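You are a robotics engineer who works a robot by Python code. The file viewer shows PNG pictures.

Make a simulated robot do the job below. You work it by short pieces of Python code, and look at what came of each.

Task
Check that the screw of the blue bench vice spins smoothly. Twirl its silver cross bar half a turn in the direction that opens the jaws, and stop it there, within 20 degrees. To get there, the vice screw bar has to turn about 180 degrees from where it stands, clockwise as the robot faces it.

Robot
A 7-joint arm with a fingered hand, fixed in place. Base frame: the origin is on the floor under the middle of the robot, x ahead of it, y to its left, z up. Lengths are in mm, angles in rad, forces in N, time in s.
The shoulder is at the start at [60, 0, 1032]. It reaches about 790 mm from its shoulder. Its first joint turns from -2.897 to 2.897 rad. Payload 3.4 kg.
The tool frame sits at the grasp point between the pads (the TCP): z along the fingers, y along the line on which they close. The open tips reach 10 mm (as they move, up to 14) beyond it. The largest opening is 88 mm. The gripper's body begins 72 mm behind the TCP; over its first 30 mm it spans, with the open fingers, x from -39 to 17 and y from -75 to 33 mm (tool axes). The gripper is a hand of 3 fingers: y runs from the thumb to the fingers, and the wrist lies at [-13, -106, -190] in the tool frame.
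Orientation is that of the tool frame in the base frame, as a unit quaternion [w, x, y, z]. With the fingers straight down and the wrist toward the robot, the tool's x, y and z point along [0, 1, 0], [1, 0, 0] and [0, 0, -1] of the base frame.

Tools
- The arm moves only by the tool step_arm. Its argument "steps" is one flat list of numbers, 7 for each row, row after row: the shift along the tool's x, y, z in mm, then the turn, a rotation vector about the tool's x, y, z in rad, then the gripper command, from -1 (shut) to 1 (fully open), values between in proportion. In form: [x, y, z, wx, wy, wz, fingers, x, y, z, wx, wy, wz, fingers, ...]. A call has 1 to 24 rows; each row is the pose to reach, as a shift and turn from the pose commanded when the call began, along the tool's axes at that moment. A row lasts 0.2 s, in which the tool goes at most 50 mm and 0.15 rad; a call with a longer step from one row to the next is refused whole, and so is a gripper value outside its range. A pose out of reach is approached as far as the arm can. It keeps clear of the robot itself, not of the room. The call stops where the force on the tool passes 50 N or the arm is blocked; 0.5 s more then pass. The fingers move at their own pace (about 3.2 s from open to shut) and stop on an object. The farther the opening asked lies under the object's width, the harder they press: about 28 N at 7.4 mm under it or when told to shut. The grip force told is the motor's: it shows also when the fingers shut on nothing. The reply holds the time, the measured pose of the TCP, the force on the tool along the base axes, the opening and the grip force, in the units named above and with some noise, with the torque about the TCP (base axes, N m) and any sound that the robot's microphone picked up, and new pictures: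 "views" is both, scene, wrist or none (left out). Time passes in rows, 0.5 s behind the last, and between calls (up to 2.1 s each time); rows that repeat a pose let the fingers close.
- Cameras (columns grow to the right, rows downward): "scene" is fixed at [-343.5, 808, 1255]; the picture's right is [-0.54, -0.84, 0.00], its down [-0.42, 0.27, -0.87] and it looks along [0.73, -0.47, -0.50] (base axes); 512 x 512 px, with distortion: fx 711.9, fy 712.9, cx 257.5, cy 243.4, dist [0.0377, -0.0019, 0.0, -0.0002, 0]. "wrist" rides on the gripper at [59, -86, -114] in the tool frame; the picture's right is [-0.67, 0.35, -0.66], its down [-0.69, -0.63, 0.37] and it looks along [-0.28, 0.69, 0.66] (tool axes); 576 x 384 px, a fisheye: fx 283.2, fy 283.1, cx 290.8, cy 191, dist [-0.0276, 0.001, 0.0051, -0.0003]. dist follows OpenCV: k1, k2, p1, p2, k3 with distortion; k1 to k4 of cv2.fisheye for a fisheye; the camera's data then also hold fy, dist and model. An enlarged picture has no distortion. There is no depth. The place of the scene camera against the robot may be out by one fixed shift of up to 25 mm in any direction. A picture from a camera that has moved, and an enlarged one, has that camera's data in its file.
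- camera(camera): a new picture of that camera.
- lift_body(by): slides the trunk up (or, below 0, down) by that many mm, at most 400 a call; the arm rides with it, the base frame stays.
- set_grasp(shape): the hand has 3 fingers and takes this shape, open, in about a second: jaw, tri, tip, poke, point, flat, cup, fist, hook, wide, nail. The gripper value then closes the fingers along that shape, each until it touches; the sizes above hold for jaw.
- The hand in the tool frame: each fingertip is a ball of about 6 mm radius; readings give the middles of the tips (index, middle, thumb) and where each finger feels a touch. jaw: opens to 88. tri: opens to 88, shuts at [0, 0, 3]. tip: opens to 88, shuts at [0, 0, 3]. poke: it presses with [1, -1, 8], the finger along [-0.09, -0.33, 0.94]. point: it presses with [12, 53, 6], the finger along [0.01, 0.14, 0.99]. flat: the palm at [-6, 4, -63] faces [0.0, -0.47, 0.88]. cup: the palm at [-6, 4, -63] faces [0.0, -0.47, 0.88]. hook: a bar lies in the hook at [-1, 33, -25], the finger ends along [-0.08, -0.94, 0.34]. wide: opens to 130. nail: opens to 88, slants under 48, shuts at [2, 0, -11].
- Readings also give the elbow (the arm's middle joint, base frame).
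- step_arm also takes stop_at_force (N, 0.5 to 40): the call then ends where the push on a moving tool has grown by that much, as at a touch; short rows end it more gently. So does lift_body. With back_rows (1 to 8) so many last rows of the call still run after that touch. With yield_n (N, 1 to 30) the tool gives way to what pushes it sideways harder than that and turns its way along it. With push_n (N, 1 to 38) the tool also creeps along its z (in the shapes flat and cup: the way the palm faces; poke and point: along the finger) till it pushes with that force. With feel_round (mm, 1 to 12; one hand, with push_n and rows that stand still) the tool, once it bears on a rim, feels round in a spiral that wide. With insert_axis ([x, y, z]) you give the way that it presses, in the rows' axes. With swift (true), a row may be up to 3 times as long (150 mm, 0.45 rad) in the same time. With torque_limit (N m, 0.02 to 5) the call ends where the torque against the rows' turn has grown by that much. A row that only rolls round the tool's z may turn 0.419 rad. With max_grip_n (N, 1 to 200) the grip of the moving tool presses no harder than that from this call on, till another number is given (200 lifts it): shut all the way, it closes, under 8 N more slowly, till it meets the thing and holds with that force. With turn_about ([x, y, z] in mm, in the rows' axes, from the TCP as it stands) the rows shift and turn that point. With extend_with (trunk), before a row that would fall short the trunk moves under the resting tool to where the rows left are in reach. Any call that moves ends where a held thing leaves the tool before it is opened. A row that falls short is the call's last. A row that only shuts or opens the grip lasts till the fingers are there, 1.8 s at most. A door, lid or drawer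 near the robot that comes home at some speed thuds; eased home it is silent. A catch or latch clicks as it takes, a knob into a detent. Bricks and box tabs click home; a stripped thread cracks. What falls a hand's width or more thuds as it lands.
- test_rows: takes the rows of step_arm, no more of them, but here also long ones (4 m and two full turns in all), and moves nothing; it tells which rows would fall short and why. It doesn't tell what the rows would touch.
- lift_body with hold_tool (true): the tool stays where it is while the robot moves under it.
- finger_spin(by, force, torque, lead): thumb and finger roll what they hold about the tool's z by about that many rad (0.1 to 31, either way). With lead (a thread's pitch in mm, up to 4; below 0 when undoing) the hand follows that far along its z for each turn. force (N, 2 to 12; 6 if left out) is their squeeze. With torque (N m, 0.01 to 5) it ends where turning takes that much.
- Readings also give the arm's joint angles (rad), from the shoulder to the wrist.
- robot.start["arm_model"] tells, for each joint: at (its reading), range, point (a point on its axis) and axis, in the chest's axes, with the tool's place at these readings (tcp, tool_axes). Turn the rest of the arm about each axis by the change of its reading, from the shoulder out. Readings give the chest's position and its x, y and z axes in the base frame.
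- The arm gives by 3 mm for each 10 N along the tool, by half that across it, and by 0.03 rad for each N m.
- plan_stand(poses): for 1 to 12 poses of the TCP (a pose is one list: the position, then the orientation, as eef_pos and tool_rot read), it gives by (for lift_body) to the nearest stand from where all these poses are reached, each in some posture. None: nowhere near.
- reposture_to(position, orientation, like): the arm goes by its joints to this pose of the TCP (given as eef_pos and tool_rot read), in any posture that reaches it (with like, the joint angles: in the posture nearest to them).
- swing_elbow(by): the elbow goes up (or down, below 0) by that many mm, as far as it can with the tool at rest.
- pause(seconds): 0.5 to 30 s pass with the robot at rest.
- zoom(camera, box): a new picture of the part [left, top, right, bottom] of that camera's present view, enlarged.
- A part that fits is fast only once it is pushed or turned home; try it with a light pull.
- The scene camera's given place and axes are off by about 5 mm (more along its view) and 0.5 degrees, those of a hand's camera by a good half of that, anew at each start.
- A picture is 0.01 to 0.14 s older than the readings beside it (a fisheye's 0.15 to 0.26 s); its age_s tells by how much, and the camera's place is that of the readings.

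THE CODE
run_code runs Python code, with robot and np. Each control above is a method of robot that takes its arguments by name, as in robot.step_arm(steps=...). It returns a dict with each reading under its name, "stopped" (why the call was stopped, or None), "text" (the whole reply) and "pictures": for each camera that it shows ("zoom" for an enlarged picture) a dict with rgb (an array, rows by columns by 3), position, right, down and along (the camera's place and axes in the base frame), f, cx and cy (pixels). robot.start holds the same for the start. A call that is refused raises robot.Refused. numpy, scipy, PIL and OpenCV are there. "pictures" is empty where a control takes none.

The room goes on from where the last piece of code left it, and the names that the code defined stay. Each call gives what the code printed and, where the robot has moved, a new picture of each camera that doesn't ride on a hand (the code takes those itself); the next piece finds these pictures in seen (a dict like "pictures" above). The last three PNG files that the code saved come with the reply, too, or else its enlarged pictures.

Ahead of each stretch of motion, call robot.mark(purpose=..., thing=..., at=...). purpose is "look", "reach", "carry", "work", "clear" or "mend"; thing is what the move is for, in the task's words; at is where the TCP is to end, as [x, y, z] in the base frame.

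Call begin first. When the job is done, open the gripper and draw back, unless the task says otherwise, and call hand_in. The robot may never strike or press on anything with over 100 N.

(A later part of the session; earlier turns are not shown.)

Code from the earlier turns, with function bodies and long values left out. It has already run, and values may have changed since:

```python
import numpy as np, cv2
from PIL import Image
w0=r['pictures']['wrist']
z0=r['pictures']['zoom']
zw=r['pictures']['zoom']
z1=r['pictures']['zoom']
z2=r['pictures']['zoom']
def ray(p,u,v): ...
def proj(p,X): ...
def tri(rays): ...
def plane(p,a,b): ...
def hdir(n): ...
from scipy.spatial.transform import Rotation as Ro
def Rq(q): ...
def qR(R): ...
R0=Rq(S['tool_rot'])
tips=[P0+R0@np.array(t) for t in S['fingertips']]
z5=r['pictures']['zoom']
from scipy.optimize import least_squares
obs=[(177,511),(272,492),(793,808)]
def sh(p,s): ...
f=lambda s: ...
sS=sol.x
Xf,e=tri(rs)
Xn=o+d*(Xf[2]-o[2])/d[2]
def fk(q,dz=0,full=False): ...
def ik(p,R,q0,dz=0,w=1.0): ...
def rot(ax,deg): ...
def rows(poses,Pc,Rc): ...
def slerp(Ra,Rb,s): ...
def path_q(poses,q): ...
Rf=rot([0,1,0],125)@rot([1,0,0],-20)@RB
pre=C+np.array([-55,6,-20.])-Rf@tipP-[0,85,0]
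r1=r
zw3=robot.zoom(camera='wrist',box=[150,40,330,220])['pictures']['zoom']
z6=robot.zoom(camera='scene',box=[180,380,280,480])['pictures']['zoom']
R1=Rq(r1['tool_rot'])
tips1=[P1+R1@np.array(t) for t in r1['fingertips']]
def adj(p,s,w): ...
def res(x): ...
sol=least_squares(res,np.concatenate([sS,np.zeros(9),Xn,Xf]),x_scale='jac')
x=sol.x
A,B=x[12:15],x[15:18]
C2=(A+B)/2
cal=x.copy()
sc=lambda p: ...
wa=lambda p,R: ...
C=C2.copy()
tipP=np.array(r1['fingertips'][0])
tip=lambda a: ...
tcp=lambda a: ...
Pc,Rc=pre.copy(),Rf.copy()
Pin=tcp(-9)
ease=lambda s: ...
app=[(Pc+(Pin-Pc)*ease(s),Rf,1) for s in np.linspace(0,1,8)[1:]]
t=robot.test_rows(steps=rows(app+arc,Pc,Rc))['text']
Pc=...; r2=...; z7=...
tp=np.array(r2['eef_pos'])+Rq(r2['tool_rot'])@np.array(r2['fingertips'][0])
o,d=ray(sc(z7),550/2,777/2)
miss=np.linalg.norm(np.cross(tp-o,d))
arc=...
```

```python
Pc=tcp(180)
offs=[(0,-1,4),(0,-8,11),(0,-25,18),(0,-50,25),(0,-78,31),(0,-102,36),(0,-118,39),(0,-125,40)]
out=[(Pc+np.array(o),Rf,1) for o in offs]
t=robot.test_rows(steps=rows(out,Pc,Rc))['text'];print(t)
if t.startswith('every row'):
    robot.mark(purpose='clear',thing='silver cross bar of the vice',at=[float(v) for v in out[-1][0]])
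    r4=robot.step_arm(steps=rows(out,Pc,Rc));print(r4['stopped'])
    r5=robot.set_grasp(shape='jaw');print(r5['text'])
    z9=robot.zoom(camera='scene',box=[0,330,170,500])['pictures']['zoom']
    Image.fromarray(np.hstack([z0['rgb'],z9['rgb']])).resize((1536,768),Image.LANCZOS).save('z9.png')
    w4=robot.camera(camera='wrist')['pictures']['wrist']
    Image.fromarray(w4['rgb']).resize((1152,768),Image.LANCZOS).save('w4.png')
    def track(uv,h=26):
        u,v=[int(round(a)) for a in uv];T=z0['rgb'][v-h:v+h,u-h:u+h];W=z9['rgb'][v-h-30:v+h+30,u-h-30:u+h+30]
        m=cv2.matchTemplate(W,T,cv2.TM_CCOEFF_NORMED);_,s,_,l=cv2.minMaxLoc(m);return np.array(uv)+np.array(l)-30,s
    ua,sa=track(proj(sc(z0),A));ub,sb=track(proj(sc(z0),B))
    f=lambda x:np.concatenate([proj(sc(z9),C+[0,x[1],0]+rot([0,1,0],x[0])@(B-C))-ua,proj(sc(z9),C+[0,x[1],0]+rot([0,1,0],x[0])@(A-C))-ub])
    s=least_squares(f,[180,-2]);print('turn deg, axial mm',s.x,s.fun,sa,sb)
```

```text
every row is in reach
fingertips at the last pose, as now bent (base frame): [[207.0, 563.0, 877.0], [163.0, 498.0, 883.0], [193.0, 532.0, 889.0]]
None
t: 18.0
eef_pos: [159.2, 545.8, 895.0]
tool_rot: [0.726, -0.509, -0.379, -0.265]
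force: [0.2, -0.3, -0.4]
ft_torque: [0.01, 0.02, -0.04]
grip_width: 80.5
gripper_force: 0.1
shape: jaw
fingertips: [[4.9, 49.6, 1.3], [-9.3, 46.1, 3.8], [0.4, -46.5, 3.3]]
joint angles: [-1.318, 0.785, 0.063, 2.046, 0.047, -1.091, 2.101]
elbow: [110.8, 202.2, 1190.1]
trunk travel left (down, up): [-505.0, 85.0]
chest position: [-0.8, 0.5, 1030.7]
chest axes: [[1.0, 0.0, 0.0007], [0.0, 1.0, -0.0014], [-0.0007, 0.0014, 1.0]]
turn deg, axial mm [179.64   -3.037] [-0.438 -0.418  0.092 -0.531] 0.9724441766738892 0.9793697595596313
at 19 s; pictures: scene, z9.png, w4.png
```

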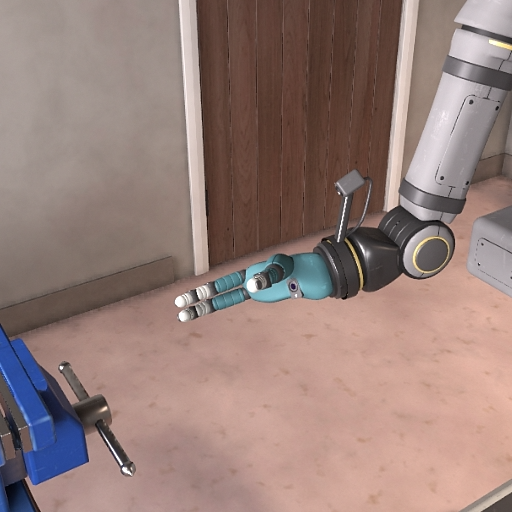

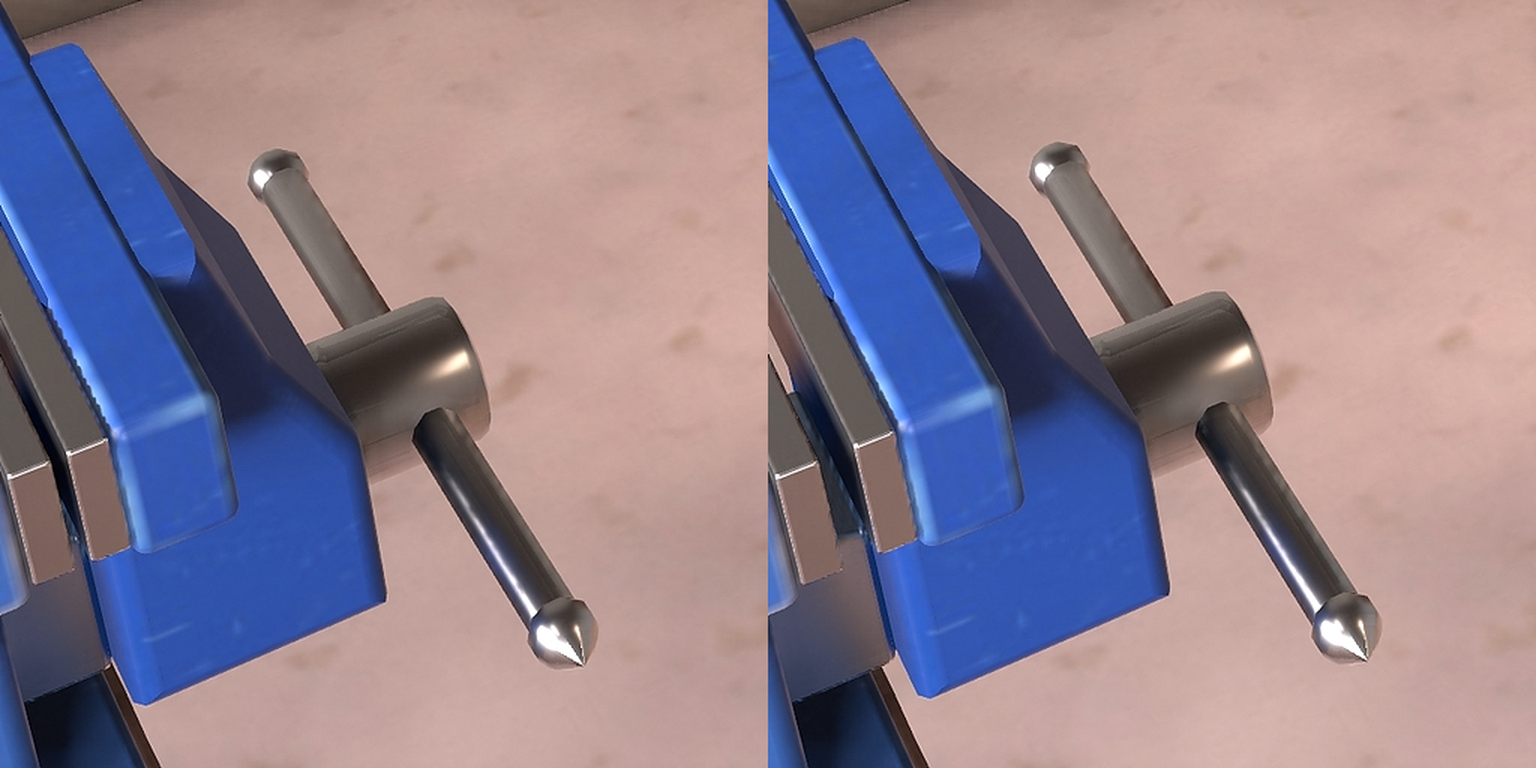

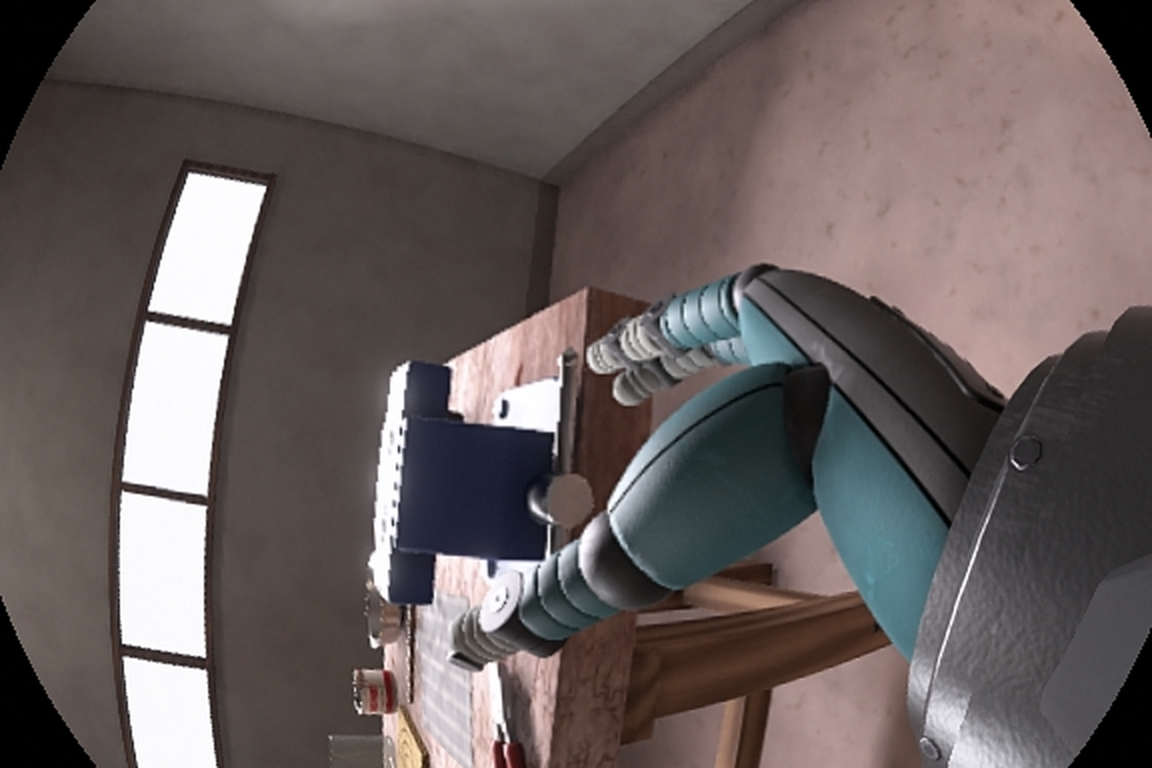

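Request:
hand_in()

```text
Handed in.
```

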